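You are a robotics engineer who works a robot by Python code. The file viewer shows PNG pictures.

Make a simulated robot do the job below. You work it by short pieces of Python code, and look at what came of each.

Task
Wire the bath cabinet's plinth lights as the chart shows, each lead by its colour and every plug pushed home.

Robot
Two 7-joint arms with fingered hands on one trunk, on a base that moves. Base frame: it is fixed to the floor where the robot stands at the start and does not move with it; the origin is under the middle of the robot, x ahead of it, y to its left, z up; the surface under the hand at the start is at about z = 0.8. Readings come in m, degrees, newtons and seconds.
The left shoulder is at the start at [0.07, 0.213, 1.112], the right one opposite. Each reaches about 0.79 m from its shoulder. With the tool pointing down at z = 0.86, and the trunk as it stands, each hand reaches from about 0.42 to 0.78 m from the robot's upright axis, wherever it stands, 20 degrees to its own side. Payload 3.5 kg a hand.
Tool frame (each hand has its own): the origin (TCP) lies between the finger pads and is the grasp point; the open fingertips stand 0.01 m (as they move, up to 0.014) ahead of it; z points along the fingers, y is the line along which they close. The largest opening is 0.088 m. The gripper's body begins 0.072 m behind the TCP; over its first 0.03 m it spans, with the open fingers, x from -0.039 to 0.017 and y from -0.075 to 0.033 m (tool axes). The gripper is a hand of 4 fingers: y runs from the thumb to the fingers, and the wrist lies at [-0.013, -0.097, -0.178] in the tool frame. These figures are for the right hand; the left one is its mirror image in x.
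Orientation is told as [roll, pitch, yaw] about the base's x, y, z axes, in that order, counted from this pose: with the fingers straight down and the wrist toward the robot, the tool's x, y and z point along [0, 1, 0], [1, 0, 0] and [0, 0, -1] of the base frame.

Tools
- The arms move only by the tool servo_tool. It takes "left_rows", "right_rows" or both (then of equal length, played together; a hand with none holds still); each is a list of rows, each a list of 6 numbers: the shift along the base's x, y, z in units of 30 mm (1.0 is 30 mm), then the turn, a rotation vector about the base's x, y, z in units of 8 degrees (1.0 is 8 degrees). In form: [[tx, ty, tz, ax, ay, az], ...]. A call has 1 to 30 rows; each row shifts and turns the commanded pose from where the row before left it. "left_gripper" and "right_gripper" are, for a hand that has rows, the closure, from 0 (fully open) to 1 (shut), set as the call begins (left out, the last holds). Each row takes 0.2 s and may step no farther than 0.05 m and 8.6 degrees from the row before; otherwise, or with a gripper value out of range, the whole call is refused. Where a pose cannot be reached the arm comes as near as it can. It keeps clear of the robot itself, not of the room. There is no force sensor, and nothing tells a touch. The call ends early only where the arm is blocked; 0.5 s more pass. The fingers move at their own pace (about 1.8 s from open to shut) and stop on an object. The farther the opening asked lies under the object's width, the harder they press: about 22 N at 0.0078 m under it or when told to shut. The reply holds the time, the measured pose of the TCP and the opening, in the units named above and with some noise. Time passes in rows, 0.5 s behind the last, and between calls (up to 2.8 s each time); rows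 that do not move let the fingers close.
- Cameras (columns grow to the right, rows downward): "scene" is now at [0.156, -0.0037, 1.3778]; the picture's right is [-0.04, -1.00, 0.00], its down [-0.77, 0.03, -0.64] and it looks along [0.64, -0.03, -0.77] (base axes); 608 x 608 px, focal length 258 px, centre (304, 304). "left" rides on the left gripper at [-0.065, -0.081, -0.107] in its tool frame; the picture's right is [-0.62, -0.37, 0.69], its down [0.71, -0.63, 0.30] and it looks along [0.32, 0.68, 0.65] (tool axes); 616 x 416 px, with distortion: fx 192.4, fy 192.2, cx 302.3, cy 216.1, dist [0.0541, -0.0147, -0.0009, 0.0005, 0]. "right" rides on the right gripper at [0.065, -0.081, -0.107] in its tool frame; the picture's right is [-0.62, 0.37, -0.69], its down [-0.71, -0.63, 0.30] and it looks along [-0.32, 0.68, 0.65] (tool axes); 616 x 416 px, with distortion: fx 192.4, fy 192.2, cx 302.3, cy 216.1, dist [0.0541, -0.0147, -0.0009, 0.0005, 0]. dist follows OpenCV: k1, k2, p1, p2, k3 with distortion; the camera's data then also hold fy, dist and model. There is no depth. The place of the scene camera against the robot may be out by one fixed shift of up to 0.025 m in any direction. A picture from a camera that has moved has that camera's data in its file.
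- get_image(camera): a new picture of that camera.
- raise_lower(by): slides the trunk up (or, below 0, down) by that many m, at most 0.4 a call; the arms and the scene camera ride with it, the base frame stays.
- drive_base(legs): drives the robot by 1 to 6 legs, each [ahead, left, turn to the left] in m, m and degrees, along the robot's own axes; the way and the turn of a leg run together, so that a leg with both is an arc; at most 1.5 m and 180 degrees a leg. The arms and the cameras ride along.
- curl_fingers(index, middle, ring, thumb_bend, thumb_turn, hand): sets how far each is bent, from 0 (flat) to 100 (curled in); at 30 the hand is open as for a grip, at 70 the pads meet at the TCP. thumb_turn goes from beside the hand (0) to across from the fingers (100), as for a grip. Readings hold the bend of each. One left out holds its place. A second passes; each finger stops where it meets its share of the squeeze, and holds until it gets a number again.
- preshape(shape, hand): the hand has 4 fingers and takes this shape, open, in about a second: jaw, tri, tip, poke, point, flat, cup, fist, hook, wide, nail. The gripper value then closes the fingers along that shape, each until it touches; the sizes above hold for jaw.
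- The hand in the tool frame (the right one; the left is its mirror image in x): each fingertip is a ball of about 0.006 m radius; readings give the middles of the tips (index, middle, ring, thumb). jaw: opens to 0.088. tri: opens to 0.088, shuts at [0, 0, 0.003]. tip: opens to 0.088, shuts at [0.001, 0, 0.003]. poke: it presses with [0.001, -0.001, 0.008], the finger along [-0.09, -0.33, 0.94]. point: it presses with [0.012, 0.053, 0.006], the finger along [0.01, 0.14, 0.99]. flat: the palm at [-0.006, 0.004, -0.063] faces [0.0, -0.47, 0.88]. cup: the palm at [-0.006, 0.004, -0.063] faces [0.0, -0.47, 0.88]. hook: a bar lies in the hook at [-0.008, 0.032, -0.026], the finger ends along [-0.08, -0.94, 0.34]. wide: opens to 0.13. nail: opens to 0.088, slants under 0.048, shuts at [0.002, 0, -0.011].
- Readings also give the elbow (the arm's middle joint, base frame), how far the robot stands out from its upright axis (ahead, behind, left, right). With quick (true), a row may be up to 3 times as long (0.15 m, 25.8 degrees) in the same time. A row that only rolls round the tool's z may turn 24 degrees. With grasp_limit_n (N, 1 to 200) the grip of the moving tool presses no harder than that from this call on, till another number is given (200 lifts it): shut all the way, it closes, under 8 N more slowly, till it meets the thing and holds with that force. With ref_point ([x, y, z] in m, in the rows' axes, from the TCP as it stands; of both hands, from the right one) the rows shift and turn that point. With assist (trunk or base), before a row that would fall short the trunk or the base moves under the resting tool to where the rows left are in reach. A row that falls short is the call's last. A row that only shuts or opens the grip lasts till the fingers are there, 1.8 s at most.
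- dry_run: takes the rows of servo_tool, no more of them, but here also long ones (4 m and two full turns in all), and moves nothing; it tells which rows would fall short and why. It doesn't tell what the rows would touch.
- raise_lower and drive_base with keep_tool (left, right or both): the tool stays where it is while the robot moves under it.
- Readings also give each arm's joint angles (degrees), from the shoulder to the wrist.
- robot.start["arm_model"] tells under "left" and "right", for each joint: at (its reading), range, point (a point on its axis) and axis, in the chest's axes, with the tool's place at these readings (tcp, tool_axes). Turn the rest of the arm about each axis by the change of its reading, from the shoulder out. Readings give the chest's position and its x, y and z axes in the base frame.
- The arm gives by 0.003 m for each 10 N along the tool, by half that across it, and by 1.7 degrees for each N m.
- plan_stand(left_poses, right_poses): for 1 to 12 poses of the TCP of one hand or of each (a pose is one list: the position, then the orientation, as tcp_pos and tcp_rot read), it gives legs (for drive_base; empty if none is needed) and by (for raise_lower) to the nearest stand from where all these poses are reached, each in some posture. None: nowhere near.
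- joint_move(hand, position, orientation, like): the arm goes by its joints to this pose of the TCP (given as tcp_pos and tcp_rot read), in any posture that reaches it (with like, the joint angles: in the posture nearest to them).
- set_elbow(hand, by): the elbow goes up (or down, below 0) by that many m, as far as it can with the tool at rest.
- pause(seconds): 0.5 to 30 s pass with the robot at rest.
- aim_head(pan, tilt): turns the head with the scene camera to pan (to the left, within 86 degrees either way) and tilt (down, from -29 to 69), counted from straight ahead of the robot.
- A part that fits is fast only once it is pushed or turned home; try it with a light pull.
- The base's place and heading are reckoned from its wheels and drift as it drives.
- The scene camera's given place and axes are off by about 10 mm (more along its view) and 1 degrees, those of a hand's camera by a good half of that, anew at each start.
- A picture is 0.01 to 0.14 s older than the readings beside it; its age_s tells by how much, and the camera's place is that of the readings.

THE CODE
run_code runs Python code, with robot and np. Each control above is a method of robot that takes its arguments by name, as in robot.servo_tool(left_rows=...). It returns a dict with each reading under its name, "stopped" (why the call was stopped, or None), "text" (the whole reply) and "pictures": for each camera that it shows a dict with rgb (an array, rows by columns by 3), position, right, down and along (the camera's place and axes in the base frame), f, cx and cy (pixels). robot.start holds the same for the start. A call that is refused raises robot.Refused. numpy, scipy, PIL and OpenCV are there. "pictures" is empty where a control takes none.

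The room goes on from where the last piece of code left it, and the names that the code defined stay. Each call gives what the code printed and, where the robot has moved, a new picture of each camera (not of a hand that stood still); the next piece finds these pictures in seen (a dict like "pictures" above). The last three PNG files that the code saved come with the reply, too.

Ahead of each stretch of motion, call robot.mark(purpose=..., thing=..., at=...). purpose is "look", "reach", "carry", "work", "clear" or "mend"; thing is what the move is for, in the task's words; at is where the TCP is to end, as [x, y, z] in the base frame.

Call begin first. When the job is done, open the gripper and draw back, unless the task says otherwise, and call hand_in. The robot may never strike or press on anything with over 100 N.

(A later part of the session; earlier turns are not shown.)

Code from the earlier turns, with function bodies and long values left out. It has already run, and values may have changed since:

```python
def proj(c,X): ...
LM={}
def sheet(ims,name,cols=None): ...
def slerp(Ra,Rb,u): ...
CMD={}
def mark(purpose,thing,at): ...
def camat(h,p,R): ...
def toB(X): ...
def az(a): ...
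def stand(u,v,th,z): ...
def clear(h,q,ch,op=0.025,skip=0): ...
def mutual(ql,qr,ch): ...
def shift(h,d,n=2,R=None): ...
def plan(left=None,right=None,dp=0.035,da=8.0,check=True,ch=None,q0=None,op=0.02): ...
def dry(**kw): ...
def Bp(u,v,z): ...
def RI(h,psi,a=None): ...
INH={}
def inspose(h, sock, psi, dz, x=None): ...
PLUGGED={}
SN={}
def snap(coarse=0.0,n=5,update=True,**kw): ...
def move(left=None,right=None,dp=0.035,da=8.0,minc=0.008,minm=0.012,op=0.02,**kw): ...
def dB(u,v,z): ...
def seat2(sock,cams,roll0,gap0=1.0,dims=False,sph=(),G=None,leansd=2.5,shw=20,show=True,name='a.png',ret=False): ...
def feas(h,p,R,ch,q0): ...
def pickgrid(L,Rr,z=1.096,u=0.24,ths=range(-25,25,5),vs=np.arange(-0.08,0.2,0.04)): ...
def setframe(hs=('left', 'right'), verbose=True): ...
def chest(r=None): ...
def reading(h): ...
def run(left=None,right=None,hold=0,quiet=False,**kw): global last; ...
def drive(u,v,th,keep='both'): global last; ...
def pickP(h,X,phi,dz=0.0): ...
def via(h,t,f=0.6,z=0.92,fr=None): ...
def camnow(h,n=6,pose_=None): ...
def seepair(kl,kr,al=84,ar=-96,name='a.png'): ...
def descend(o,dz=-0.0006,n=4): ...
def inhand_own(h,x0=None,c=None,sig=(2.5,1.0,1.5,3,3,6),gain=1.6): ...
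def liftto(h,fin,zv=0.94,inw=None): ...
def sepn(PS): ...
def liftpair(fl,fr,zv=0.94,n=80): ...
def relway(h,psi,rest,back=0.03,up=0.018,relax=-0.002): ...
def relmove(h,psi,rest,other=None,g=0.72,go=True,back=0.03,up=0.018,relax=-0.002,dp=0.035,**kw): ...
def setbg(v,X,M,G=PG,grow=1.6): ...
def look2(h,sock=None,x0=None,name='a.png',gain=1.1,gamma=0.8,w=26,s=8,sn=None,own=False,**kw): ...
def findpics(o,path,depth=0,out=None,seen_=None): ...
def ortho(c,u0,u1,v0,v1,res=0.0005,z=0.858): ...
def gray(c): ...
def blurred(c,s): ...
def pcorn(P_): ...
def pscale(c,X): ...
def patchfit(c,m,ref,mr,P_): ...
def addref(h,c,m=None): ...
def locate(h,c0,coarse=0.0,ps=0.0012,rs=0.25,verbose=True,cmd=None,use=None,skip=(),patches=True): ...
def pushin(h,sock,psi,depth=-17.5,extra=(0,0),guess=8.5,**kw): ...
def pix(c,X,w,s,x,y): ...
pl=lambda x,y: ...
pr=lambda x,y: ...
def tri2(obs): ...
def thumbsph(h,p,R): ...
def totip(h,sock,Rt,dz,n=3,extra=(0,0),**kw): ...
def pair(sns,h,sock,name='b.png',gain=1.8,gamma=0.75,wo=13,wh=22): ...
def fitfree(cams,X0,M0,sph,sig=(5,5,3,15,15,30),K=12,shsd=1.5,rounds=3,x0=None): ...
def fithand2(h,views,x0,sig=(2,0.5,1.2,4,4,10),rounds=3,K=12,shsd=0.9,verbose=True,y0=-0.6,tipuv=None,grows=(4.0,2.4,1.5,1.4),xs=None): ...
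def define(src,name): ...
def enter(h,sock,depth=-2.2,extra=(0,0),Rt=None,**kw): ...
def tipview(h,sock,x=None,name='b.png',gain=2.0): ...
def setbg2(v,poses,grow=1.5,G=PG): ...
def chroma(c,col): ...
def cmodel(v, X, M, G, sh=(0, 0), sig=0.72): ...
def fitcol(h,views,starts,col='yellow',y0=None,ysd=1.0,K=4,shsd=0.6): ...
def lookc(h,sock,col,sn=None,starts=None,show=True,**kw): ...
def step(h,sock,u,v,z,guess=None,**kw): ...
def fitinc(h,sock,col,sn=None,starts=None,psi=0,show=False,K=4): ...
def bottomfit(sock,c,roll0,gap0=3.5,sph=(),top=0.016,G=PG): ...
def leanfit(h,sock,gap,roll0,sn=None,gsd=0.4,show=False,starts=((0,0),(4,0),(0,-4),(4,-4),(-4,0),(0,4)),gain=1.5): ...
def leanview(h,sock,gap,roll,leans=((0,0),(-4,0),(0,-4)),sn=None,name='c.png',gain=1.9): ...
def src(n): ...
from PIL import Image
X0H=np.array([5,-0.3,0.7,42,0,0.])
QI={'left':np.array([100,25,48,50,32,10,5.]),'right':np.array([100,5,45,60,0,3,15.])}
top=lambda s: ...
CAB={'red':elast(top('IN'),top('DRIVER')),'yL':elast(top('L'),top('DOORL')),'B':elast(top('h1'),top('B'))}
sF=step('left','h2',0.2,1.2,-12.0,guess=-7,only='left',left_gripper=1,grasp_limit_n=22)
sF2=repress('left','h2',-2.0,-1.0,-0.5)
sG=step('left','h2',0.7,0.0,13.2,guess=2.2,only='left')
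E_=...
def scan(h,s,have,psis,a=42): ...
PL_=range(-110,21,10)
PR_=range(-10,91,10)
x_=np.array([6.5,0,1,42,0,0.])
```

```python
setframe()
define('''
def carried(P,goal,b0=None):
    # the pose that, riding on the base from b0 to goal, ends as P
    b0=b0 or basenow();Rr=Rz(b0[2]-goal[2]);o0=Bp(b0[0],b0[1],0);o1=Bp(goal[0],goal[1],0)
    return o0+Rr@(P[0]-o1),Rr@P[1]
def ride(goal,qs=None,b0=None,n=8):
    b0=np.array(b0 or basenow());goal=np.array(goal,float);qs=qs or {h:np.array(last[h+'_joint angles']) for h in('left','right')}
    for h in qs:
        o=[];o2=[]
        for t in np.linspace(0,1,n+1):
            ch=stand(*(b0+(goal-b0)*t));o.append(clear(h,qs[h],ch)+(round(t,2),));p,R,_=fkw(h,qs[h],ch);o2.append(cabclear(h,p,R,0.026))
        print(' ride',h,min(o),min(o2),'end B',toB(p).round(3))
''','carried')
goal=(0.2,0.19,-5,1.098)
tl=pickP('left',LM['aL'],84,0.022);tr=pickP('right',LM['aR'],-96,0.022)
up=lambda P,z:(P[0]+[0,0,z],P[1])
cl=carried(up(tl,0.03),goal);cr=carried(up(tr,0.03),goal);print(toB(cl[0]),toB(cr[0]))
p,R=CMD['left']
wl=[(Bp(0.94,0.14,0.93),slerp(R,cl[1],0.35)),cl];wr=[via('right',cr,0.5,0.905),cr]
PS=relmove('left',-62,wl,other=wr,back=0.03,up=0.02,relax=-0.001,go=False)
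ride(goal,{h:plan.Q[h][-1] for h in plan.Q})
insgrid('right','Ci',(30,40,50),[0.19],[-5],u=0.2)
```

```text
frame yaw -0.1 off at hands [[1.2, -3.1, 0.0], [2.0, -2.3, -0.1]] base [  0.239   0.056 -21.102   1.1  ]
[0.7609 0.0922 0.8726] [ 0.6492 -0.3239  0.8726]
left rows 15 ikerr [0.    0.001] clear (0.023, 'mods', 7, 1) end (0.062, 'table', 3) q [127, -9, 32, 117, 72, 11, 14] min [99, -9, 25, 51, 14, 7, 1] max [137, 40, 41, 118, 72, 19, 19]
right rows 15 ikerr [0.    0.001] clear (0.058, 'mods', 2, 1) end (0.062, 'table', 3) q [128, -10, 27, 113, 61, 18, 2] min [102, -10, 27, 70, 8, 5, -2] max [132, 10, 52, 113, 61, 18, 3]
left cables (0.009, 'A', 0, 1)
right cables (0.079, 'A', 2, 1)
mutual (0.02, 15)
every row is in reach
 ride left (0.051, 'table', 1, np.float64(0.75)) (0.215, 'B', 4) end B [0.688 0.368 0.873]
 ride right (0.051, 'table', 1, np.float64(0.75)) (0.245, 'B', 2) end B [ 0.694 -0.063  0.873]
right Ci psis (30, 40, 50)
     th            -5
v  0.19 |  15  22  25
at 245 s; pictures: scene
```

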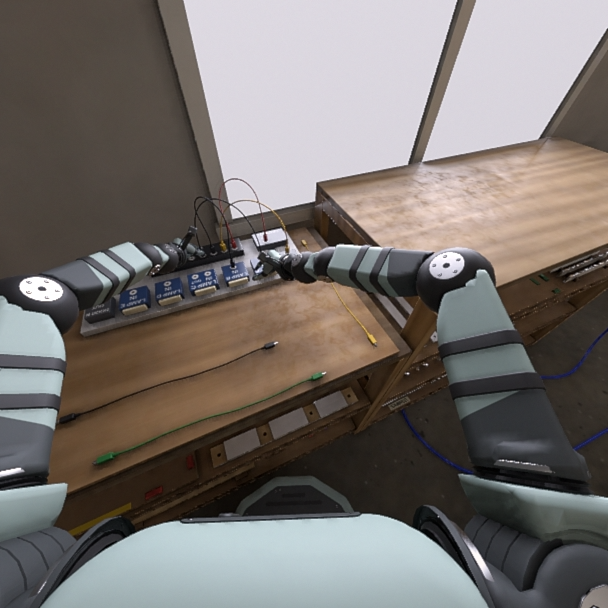

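```python
p,R=CMD['left']
mark('clear','black lead plug in hub socket 2',p-az(-62-6.4)*0.04+[0,0,0.024])
relmove('left',-62,[],back=0.04,up=0.024,relax=-0.001,only='left')
sH=snap(0.003,n=8,ps=0.003)
x,i1=seat2('h2',[SN['left']['c'],SN['right']['c']],-66,1.0,ret=True);x,i2=seat2('h1',[SN['left']['c'],SN['right']['c']],-62,1.0,ret=True)
sheet([np.clip(np.asarray(i,float)*1.8,0,255).astype(np.uint8) if not isinstance(i,Image.Image) else i for i in i1+i2],'c.png',4)
addref('left',sH['left']['c'],sH['left']['m']);addref('right',sH['right']['c'],sH['right']['m'])
p,R=CMD['left'];wl=[(Bp(0.93,0.13,0.93),slerp(R,cl[1],0.35)),cl]
mark('reach','black lead for hub 4 to LAMP C IN: its two plugs',tl[0])
ok=move(wl,wr,op=0.03,left_gripper=0.72,right_gripper=0.72)
if ok:
    drive(*goal[:3],keep=None)
    o=seepair('aL','aR')
```

```text
left rows 2 ikerr [0.    0.001] clear (0.024, 'mods', 7, 1) end (0.036, 'mods', 7) q [107, 33, 39, 65, 15, 11, 18] min [99, 24, 39, 51, 14, 7, 18] max [107, 33, 41, 65, 15, 11, 19]
left cables (0.013, 'A', 0, 1)
mutual (0.155, 0)
every row is in reach
left cmd B [1.0461 0.0695 0.9025] read-cmd [ 0.9  2.  -0.1] rot [-0.   0.2 -0.1] tips [[-0.1, 18.8, 3.8], [1.4, -19.3, 2.5]] q [108, 33, 38, 66, 15, 11, 18]
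right cmd B [ 0.8829 -0.0947  0.8998] read-cmd [0.3 0.7 0.1] rot [-0.  -0.1  0.1] tips [[-0.5, 18.5, 3.9], [-0.1, -18.9, 2.4]] q [103, 8, 52, 71, 8, 6, 3]
t 246.2
left loc d [0.  2.1 0.6] [ 0.01  0.04 -0.01] sd [0.19 0.12 0.27] D Co Ci dt drivert rms 0.17
right loc d [-0.3  0.9  0.2] [ 0.   -0.05  0.04] sd [0.3  0.14 0.34] E D Co Ci DIMMER R DIM h4 h3 dt cot cit bt rt dimt h3t bn-1 bn+1 cin-1 cin+1 dn-1 dn+1 drivern-1 rms 0.14
h2 gap 1.07 lean u -1.1 v 0.3 roll -74 sd [0.12 0.25 0.1 ] shift [-0.01 -0.1   0.6   0.02  0.03  0.75] {} cost 1306
h1 gap 1.69 lean u 0.9 v -1.0 roll -71 sd [0.11 0.2  0.11] shift [ 0.07 -0.04  0.66  0.05  0.02  0.69] {} cost 1668
left rows 14 ikerr [0.    0.001] clear (0.043, 'mods', 7, 1) end (0.062, 'table', 3) q [127, -9, 32, 117, 72, 11, 14] min [107, -9, 26, 65, 15, 11, 4] max [137, 39, 38, 118, 72, 19, 18]
right rows 14 ikerr [0.    0.001] clear (0.056, 'mods', 2, 1) end (0.062, 'table', 3) q [128, -10, 27, 113, 61, 18, 2] min [102, -10, 27, 70, 8, 6, -2] max [132, 10, 52, 113, 61, 18, 3]
left cables (0.05, 'A', 0, 1)
right cables (0.075, 'A', 2, 1)
mutual (0.02, 14)
every row is in reach
left cmd B [0.7609 0.0922 0.8726] read-cmd [ 0.7 -2.3  0.5] rot [0.  0.1 0. ] tips [[-0.3, 18.7, 3.4], [-0.2, -19.0, 3.5]] q [128, -10, 31, 117, 70, 10, 14]
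right cmd B [ 0.6492 -0.3239  0.8726] read-cmd [ 0.6 -0.7 -1. ] rot [ 0.  -0.   0.2] tips [[-0.5, 18.5, 3.9], [-0.1, -18.9, 2.4]] q [128, -10, 27, 113, 61, 18, 2]
t 250.2
drive [-0.069  0.122] 16.1 t 252.2 stopped None [ 0.198  0.191 -5.102  1.1  ]
  left moved [-37.2 278.6   0.6] [ 0.   0.  15.8] q [127.5, -10.4, 31.2, 117.0, 70.4, 10.0, 14.4]
  right moved [ 77.7 252.5  -1.8] [ 0.1  0.1 16. ] q [127.9, -9.7, 26.6, 112.5, 60.6, 17.8, 1.4]
plug B [0.6922 0.3748 0.8184] moved [-0.2  0.5  0. ] az 85.8 sd [0.04 0.06 0.01 0.15] roll -0.0 cost/px 1.64
plug B [ 0.6968 -0.067   0.8184] moved [0.6 0.9 0. ] az -98.1 sd [0.02 0.04 0.01 0.09] roll -0.0 cost/px 3.24
at 252 s; pictures: scene, right, left, c.png, a.png
```

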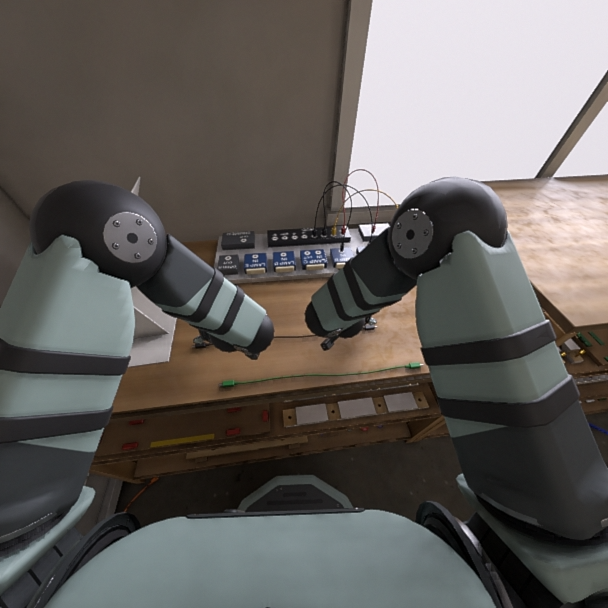

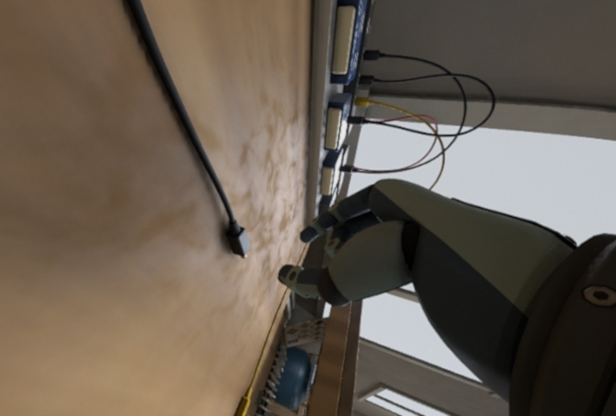

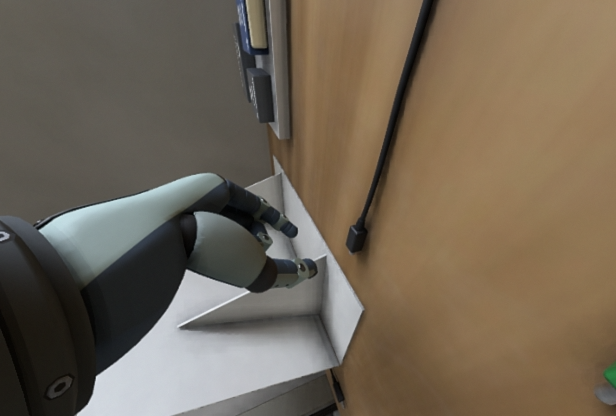

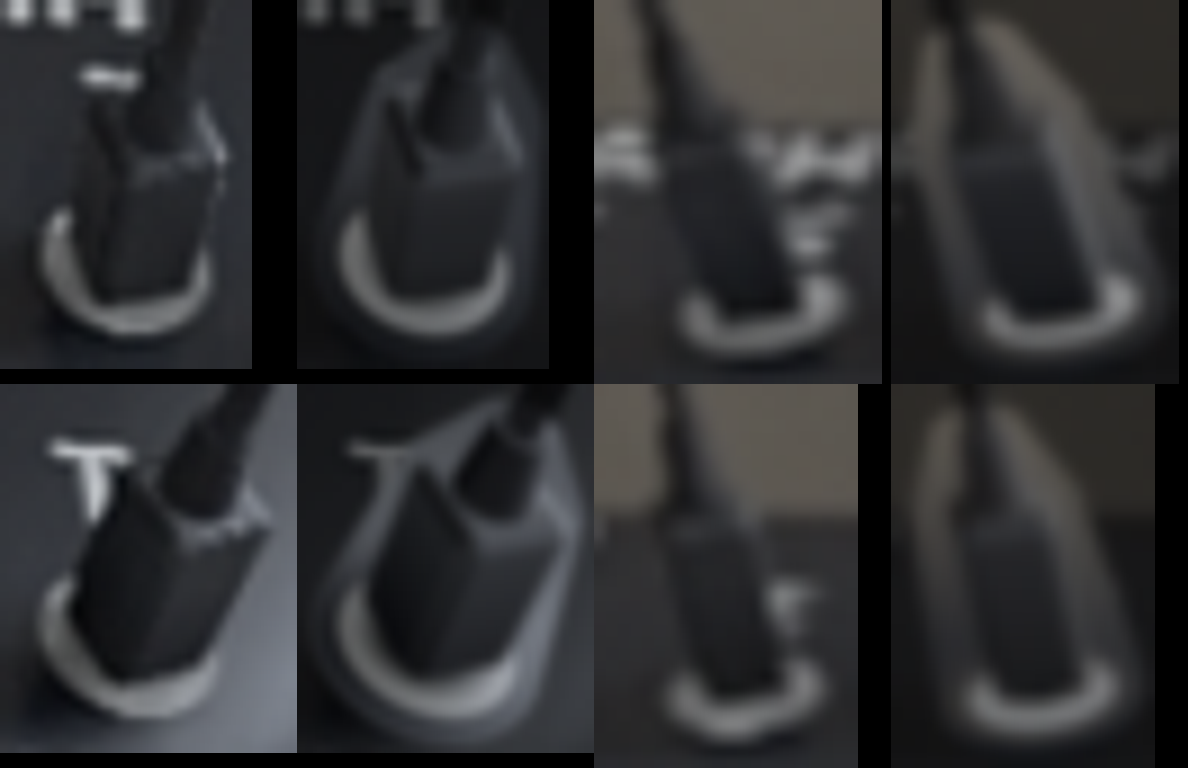

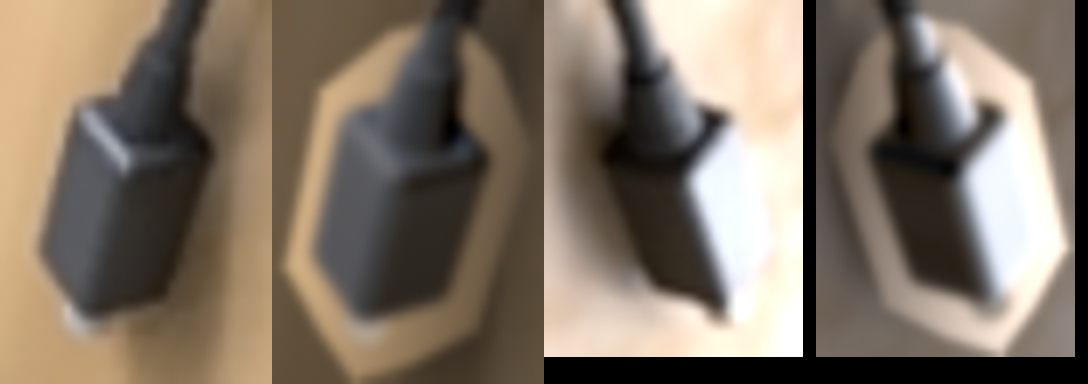

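```python
CMD['left']=(CMD['left'][0]+dB(0,1.2,0),CMD['left'][1])
PS=descend(o,dz=-0.0016)
if dry(**PS):
    run(**PS);expect(o)
```

```text
left go [ -0.4   1.7 -54.2]
right go [ -1.3   4.3 -51.8]
every row is in reach
left cmd B [0.6924 0.3678 0.819 ] read-cmd [-1.3 -3.2  1.9] rot [ 0.   0.1 -0.3] tips [[-0.3, 18.7, 3.4], [1.7, -19.2, 3.4]] q [117, -14, 27, 111, 70, 12, 18]
right cmd B [ 0.6969 -0.06    0.819 ] read-cmd [0.6 0.9 1.8] rot [-0.1 -0.1 -0.1] tips [[-0.5, 18.5, 3.9], [-1.8, -18.2, 1.7]] q [117, -11, 26, 106, 65, 21, 5]
t 253.4
left read-cmd B [-1.  -3.3  1.9]
right read-cmd B [0.5 0.9 1.8]
at 253 s; pictures: scene, right, left, a.png
```

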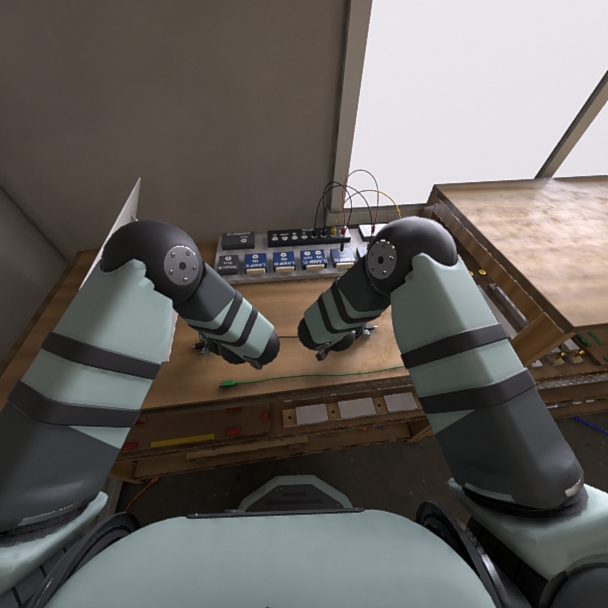

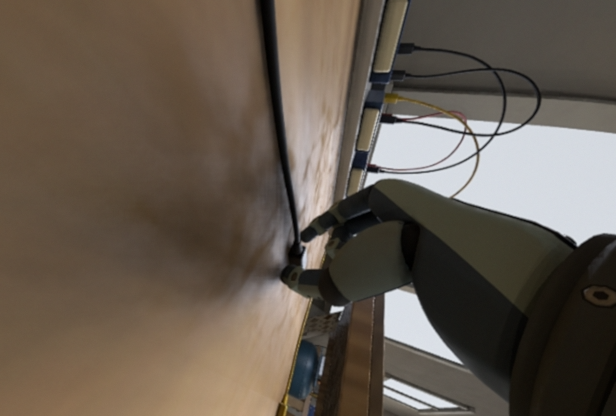

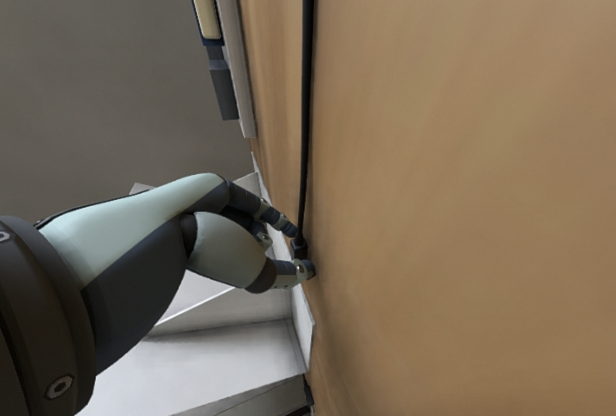

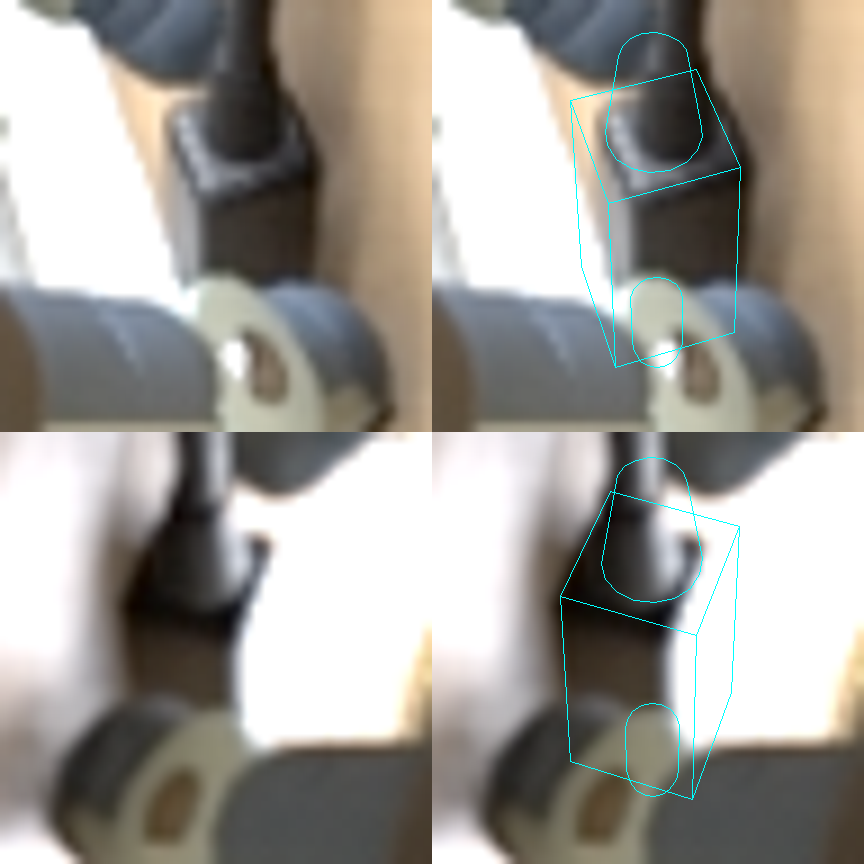

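```python
run(left=shift('left',dB(0.7,3.0,0),1),right=shift('right',dB(0,-1.0,0),1),quiet=True)
run(hold=3,left_gripper=1,right_gripper=1,grasp_limit_n=10)
for h in('left','right'): CMD[h]=(reading(h)[0],CMD[h][1])
ims=[]
for h in('left','right'):
    x,im=inhand_own(h,gain=2.2);INH[h]=x;ims.append(im)
sheet(ims,'a.png',2)
ch=chest()
for u,v,ps in((0.945,0.185,-85),(0.93,0.18,-85),(0.92,0.17,-80)):
    fo=(Bp(u,v,0.905),RI('left',ps));a=feas('left',*fo,ch,QI['left']);b=feas('right',*inspose('right','Ci',40,-0.008,X0H),ch,QI['right'])
    cp=toB(camat('left',*fo)['position']-LM['Ci'])
    print(u,v,ps,a[0],a[2].round(),b[0],b[2].round(),'mutual',mutual(a[1],b[1],ch),clear('left',a[1],ch,skip=2),'view az',np.degrees(np.arctan2(-cp[1],-cp[0])).round(),'dist',np.linalg.norm(cp).round(3),'uv',proj(camat('left',*fo),LM['Ci']).round())
```

```text
t 254.1
left cmd B [0.6931 0.3708 0.819 ] read-cmd [ 1.4 -2.9  2. ] rot [ 0.1 -0.3 -0.3] tips [[-0.1, 7.6, 3.6], [0.5, -11.0, 1.2]] q [117, -14, 27, 111, 70, 13, 18]
right cmd B [ 0.6969 -0.061   0.819 ] read-cmd [ 2.6 -0.8  2. ] rot [-0.3 -0.3 -0.1] tips [[1.3, 10.1, 4.2], [-0.9, -9.5, 2.9]] q [117, -11, 26, 106, 65, 21, 5]
t 255.6
left [ 4.2 -0.3  0.6 40.5  0.3 -0.9] -239
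right [ 3.5 -1.2  1.7 46.3  0.5  3.1] -238
0.945 0.185 -85 True 38.0 True 23.0 mutual 0.109 (0.027, 'chart', 18) view az -54.0 dist 0.273 uv [409. 222.]
0.93 0.18 -85 True 40.0 True 23.0 mutual 0.109 (0.022, 'chart', 18) view az -50.0 dist 0.277 uv [398. 214.]
0.92 0.17 -80 True 41.0 True 23.0 mutual 0.098 (0.028, 'chart', 18) view az -45.0 dist 0.272 uv [395. 216.]
at 256 s; pictures: scene, right, left, a.png
```

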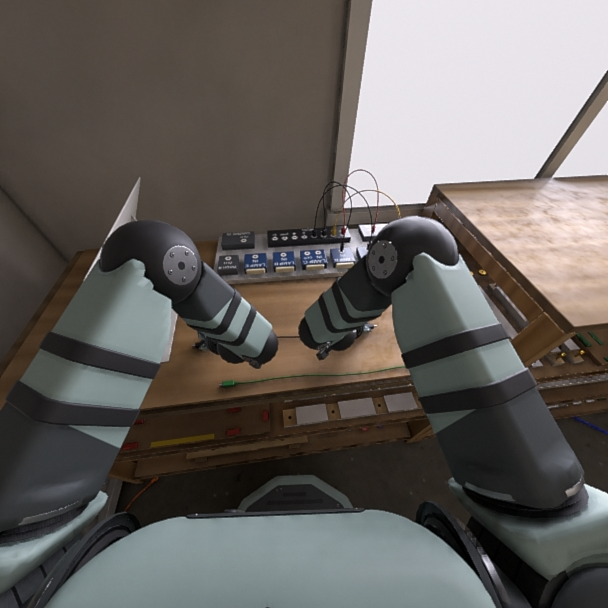

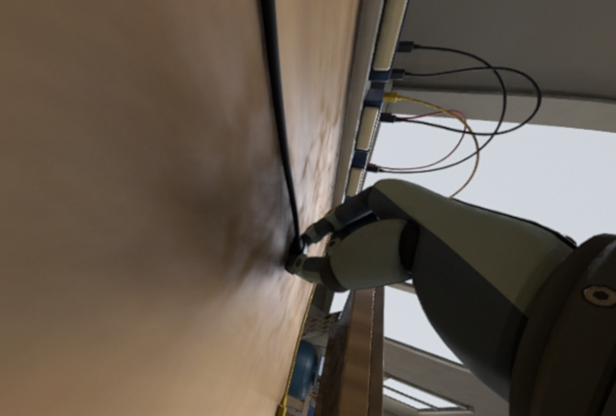

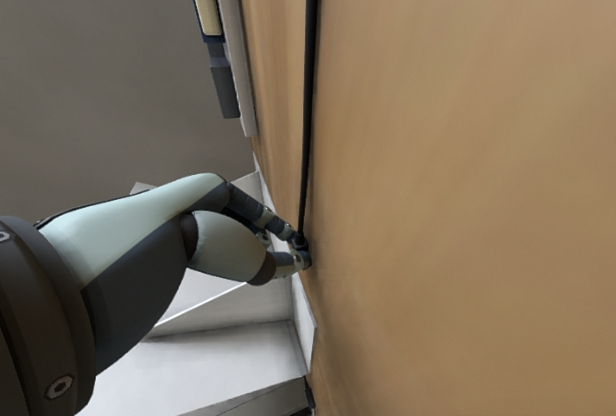

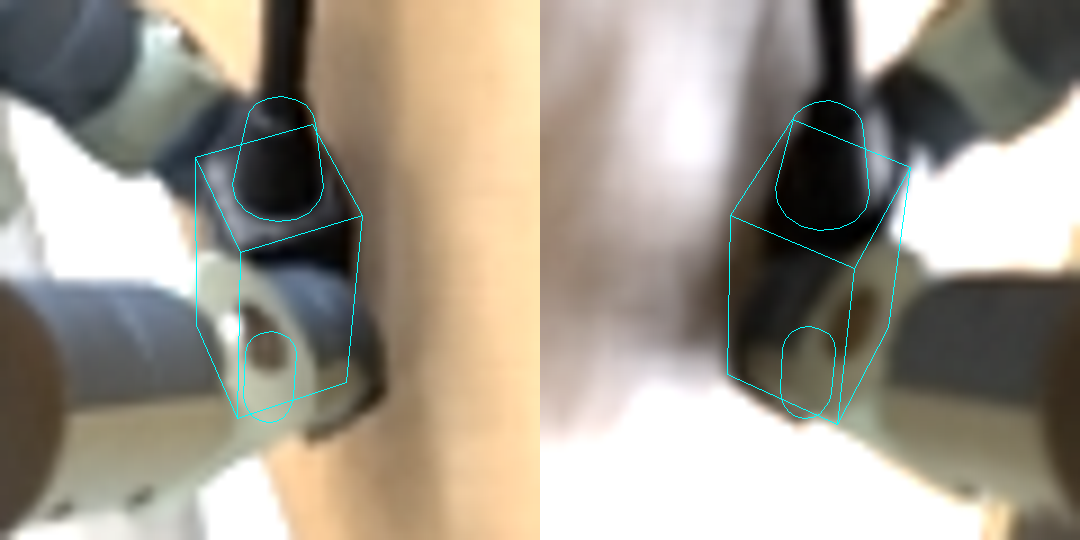

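```python
INH['left']=np.array([3.5,-1.2,0.8,42,0,0.]);INH['right']=np.array([6.5,0.5,1.0,43.5,0,0.])
fr=inspose('right','Ci',38,0.02);fl=(Bp(0.935,0.165,0.905),RI('left',-77))
kw=liftpair(fl,fr)
mark('carry','black lead: right plug to LAMP C IN',fr[0])
ok=move(**kw,op=0.012,minc=0.02)
if ok:
    sA=snap(0.006,n=8,ps=0.004,rs=0.4);setframe()
    x2,xe=lookm('right','Ci',gain=1.5)
    xl,im=inhand_own('left',x0=INH['left'],gain=2.0);sheet([im],'b.png')
```

```text
left rows 14 ikerr [0.    0.001] clear (0.027, 'table', 3, 1) end (0.038, 'mods', 7) q [101, 14, 47, 60, 8, 1, 8] min [101, -13, 26, 60, 8, 1, 5] max [135, 22, 47, 118, 70, 16, 18]
right rows 14 ikerr [0.    0.001] clear (0.027, 'table', 3, 1) end (0.042, 'mods', 7) q [98, 0, 45, 39, 30, 7, 28] min [98, -11, 26, 39, 30, 7, 4] max [129, 12, 45, 111, 65, 21, 28]
left cables (0.169, 'A', 0, 14)
right cables (0.025, 'B', 8, 14)
mutual (0.007, 0)
every row is in reach
left cmd B [0.935 0.165 0.905] read-cmd [-1.6 -0.7 -3.2] rot [ 0.1 -0.1  0.1] tips [[-1.5, 8.0, 3.1], [-0.1, -12.5, 3.7]] q [102, 15, 46, 62, 8, 3, 9]
right cmd B [0.978  0.0303 0.9081] read-cmd [-4.1  3.  -1.4] rot [ 0.2  0.  -0.1] tips [[1.3, 10.1, 4.2], [-0.9, -10.2, 2.4]] q [100, 2, 45, 45, 30, 10, 30]
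t 259.8
left loc d [-1.   1.  -3.6] [0.06 0.   0.31] sd [0.3  0.45 0.46] D Co Ci R DIM h4 h3 cit h4t cin-1 hubn-1 rms 0.07
right loc d [-3.3  5.9 -1.8] [0.31 0.17 0.1 ] sd [0.16 0.18 0.56] Co R DIM h4 h3 dt cot rt h4t h3t cin+1 dn-1 rms 0.16
frame yaw -0.3 off at hands [[0.9, -4.9, -0.1], [0.2, -6.0, 0.4]] base [ 0.198  0.191 -4.899  1.1  ]
edge fit [ 5.1  0.7  1.  43.5 -0.1  1.9] [-18.6   0.6  22.1] y0 -0.1
  cost 2181 edge 336 [ 5.5  0.8  1.2 44.  -0.2 -1.3] tip [-18.6   0.7  22.6]
  cost 2253 edge 331 [ 5.7  1.1  1.4 43.9 -0.1 -1.9] tip [-18.6   1.   22.8]
  cost 2269 edge 333 [ 5.7  1.   1.3 44.1  0.1 -2.1] tip [-18.6   1.1  22.8]
  cost 2295 edge 331 [ 5.8  1.2  1.4 44.   0.1 -1.9] tip [-18.7   1.2  23. ]
edge tip-socket (u,v,z) mm [-3.37  5.93 19.53] lean deg [-0.2  0.4]
fit tip-socket (u,v,z) mm [-3.03  6.13 19.2 ] lean deg [0.  0.8]
left [ 3.3 -1.3  1.  43.6 -1.5  0.7] -271
at 260 s; pictures: scene, right, left, a.png, b.png
```

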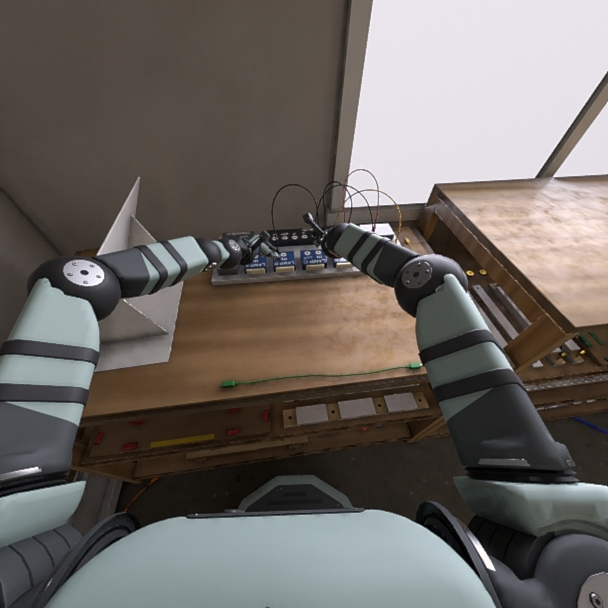

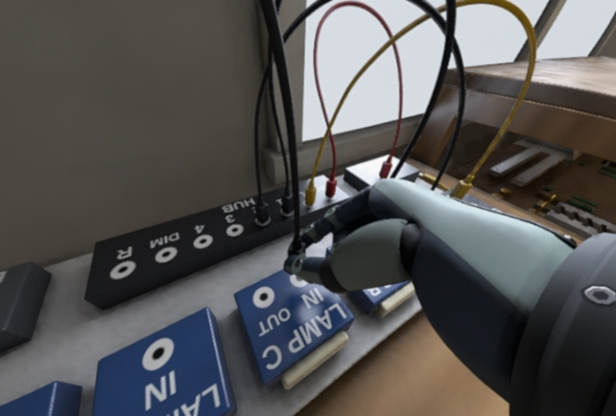

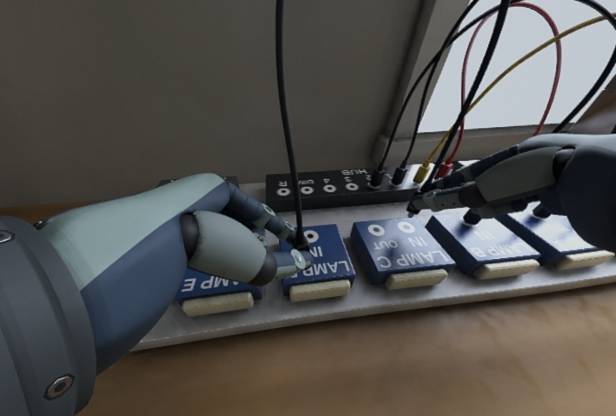

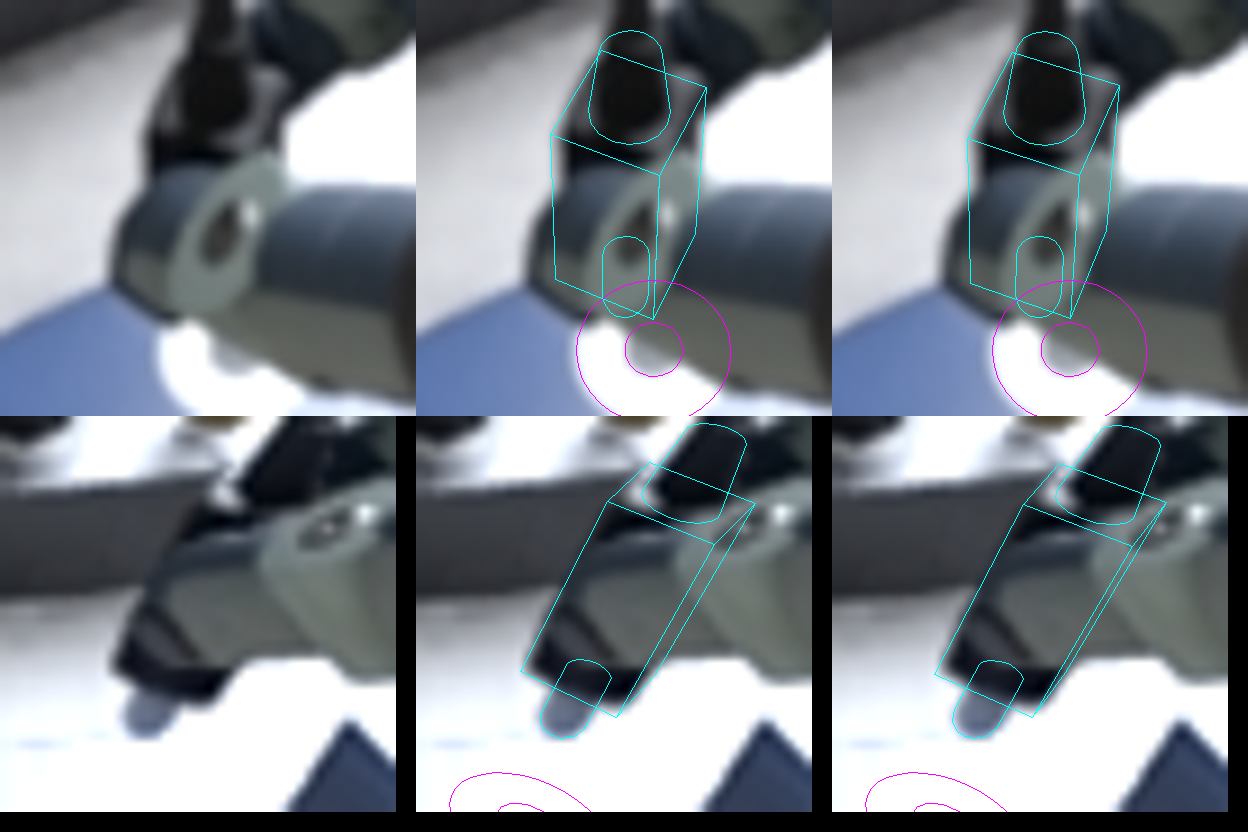

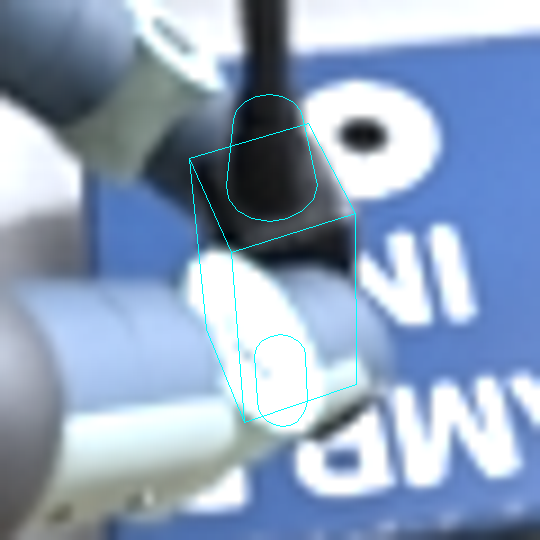

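```python
INH['left']=xl;INH['right']=x2
Rt=inspose('right','Ci',38,0.004)[1]
mark('carry','black lead: plug into LAMP C IN',inspose('right','Ci',38,-0.002)[0])
totip('right','Ci',Rt,0.004,n=3,extra=(-0.6,0.9),only='right')
sC=snap(0.002,n=10,ps=0.002)
x3,xe=lookm('right','Ci',gain=1.3,y0=0.6)
tipview('right','Ci',x3,gain=1.2)
```

```text
left cmd B [0.934  0.166  0.9014] read-cmd [-0.2 -0.6 -0.1] rot [ 0.1 -0.1  0. ] tips [[-1.5, 8.0, 3.1], [-0.1, -12.5, 3.7]] q [102, 14, 46, 62, 8, 3, 9]
right cmd B [0.9771 0.0314 0.8911] read-cmd [ 2.8 -0.9 -0.2] rot [-0.1 -0.   0.1] tips [[1.3, 10.1, 4.2], [-0.9, -10.2, 2.4]] q [97, 1, 44, 40, 29, 8, 29]
t 261.3
left loc d [-0.4 -0.2 -0.1] [-0.   -0.04 -0.02] sd [0.35 0.49 0.57] D Co R DIM h4 h4t rms 0.05
right loc d [2.4 0.2 0.4] [0.01 0.08 0.11] sd [0.21 0.17 0.52] Co R DIM h4 h3 cot h4t h3t cin+1 rms 0.14
edge fit [ 4.5  1.   1.  42.9 -2.8 -2. ] [-18.3  -0.3  21.4] y0 0.6
  cost 1793 edge 368 [ 5.1  1.4  1.3 43.8 -1.1 -3.5] tip [-18.3   0.9  22.3]
  cost 1845 edge 366 [ 5.2  1.5  1.3 44.1 -0.6 -3.7] tip [-18.3   1.2  22.5]
  cost 1853 edge 367 [ 5.2  1.4  1.3 44.2 -0.5 -3.3] tip [-18.2   1.2  22.5]
  cost 1944 edge 361 [ 4.9  1.3  1.4 43.9 -1.1 -3.5] tip [-18.    0.7  22.3]
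edge tip-socket (u,v,z) mm [0.62 1.47 5.4 ] lean deg [-2.5  1.3]
fit tip-socket (u,v,z) mm [1.85 1.   4.77] lean deg [-0.7  0.6]
at 261 s; pictures: scene, right, a.png, b.png
```

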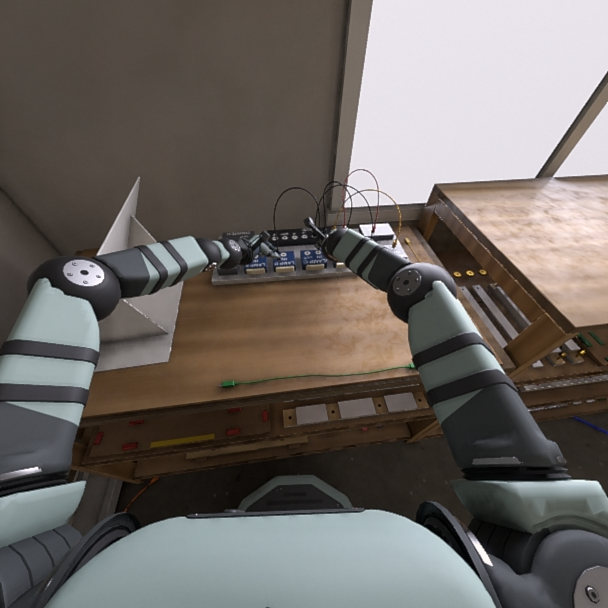

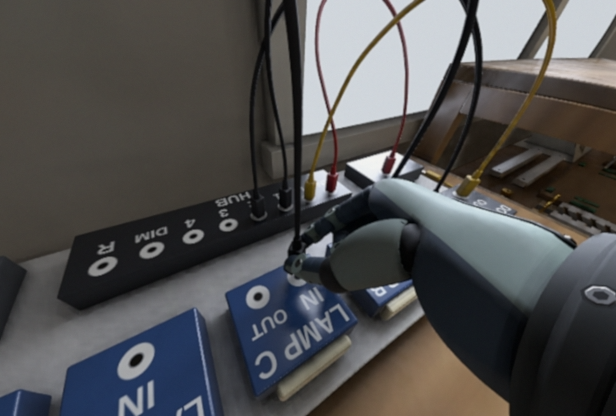

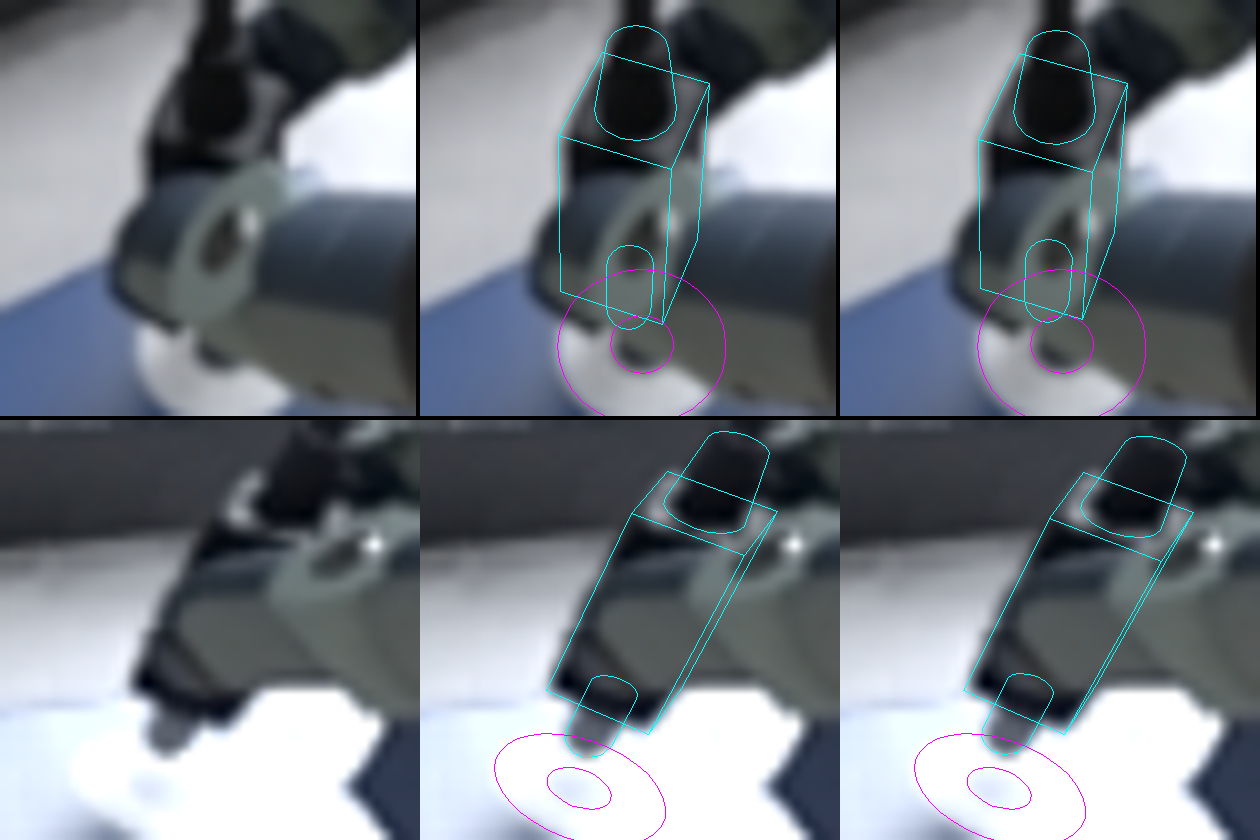

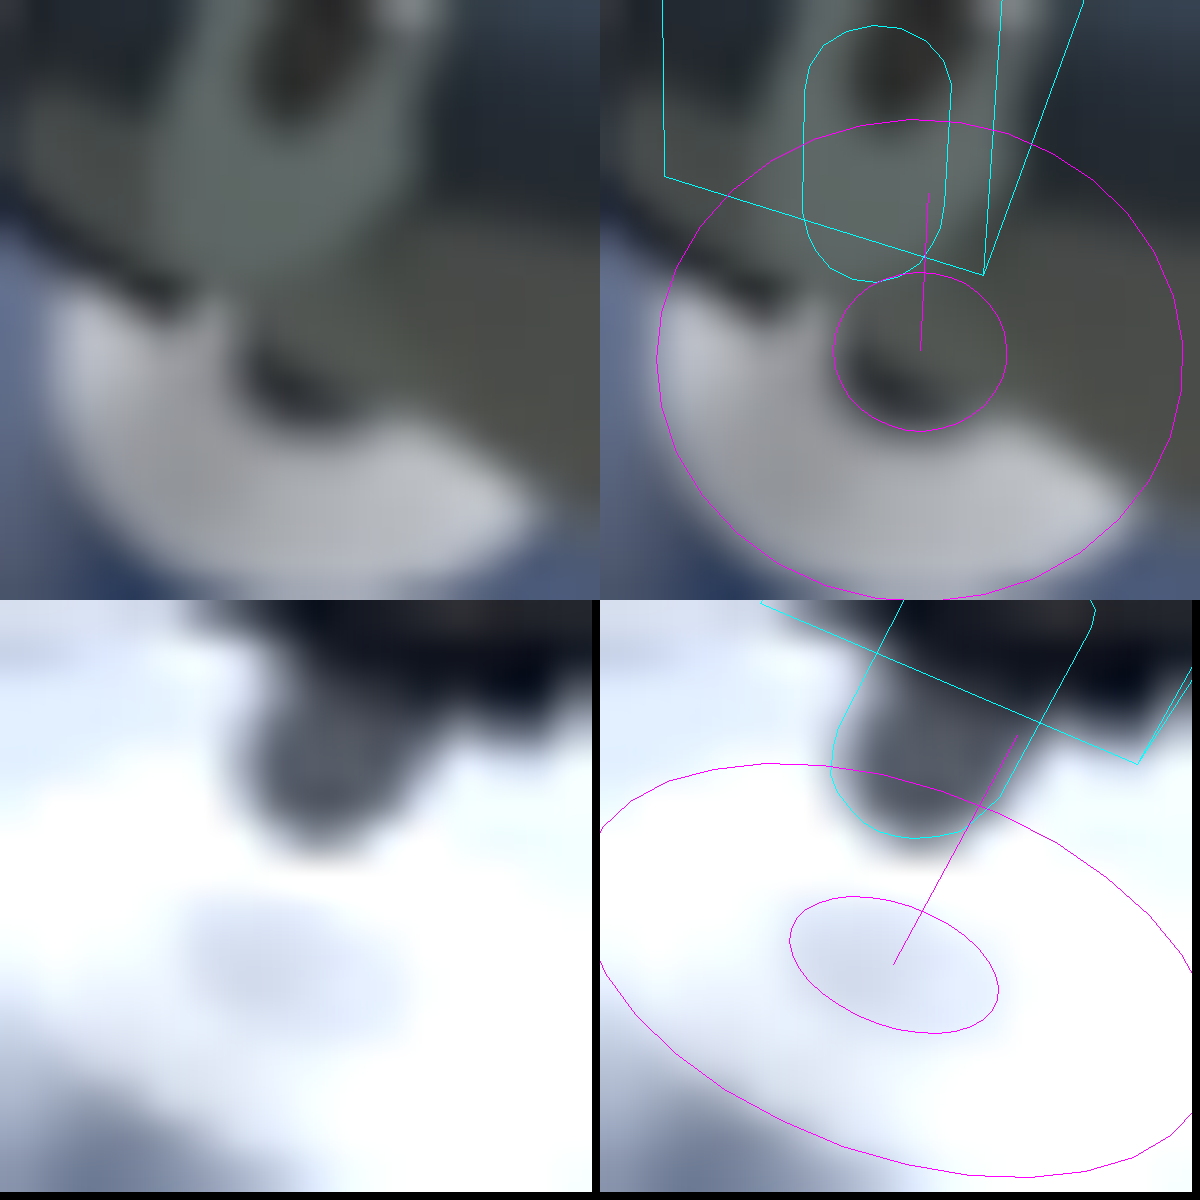

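```python
INH['right']=x3*0.8+xe*0.2
mark('work','black lead: plug into LAMP C IN',inspose('right','Ci',38,-0.0085)[0])
sD=enter('right','Ci',-3.5,extra=(0.2,0.2),only='right')
x4=look2('right','Ci',y0=1.0,gain=1.2,sig=(1.5,0.8,1.2,4,4,8))
pair([sC,sD],'right','Ci',gain=1.1)
```

```text
t 262.4
from tip [1.6 1.1 4.9] cmd tcp [-3.2 -0.9 25. ] true [-4.1 -1.9 28.7] lag [-0.9 -1.   3.7] tip if rigid [-0.6 -0.8  0.2] marks ['Co', 'R', 'DIM', 'h4', 'h3', 'cot', 'h4t', 'h3t', 'cin+1'] [[1.3, 10.1, 4.2], [-0.8, -9.1, 2.8]] t 262.4
right in hand [ 4.8  1.6  1.3 42.9  0.5 -5.5 -0.1  0.4  0.1] tip [-18.4   1.8  21.8] cost 1869
prior tip-socket (u,v,z) mm [-0.56 -0.75  0.17] lean deg [0.  0.2]
fit tip-socket (u,v,z) mm [-0.08 -1.81  0.36] lean deg [ 0.6 -1.8]
at 263 s; pictures: scene, right, a.png, b.png
```

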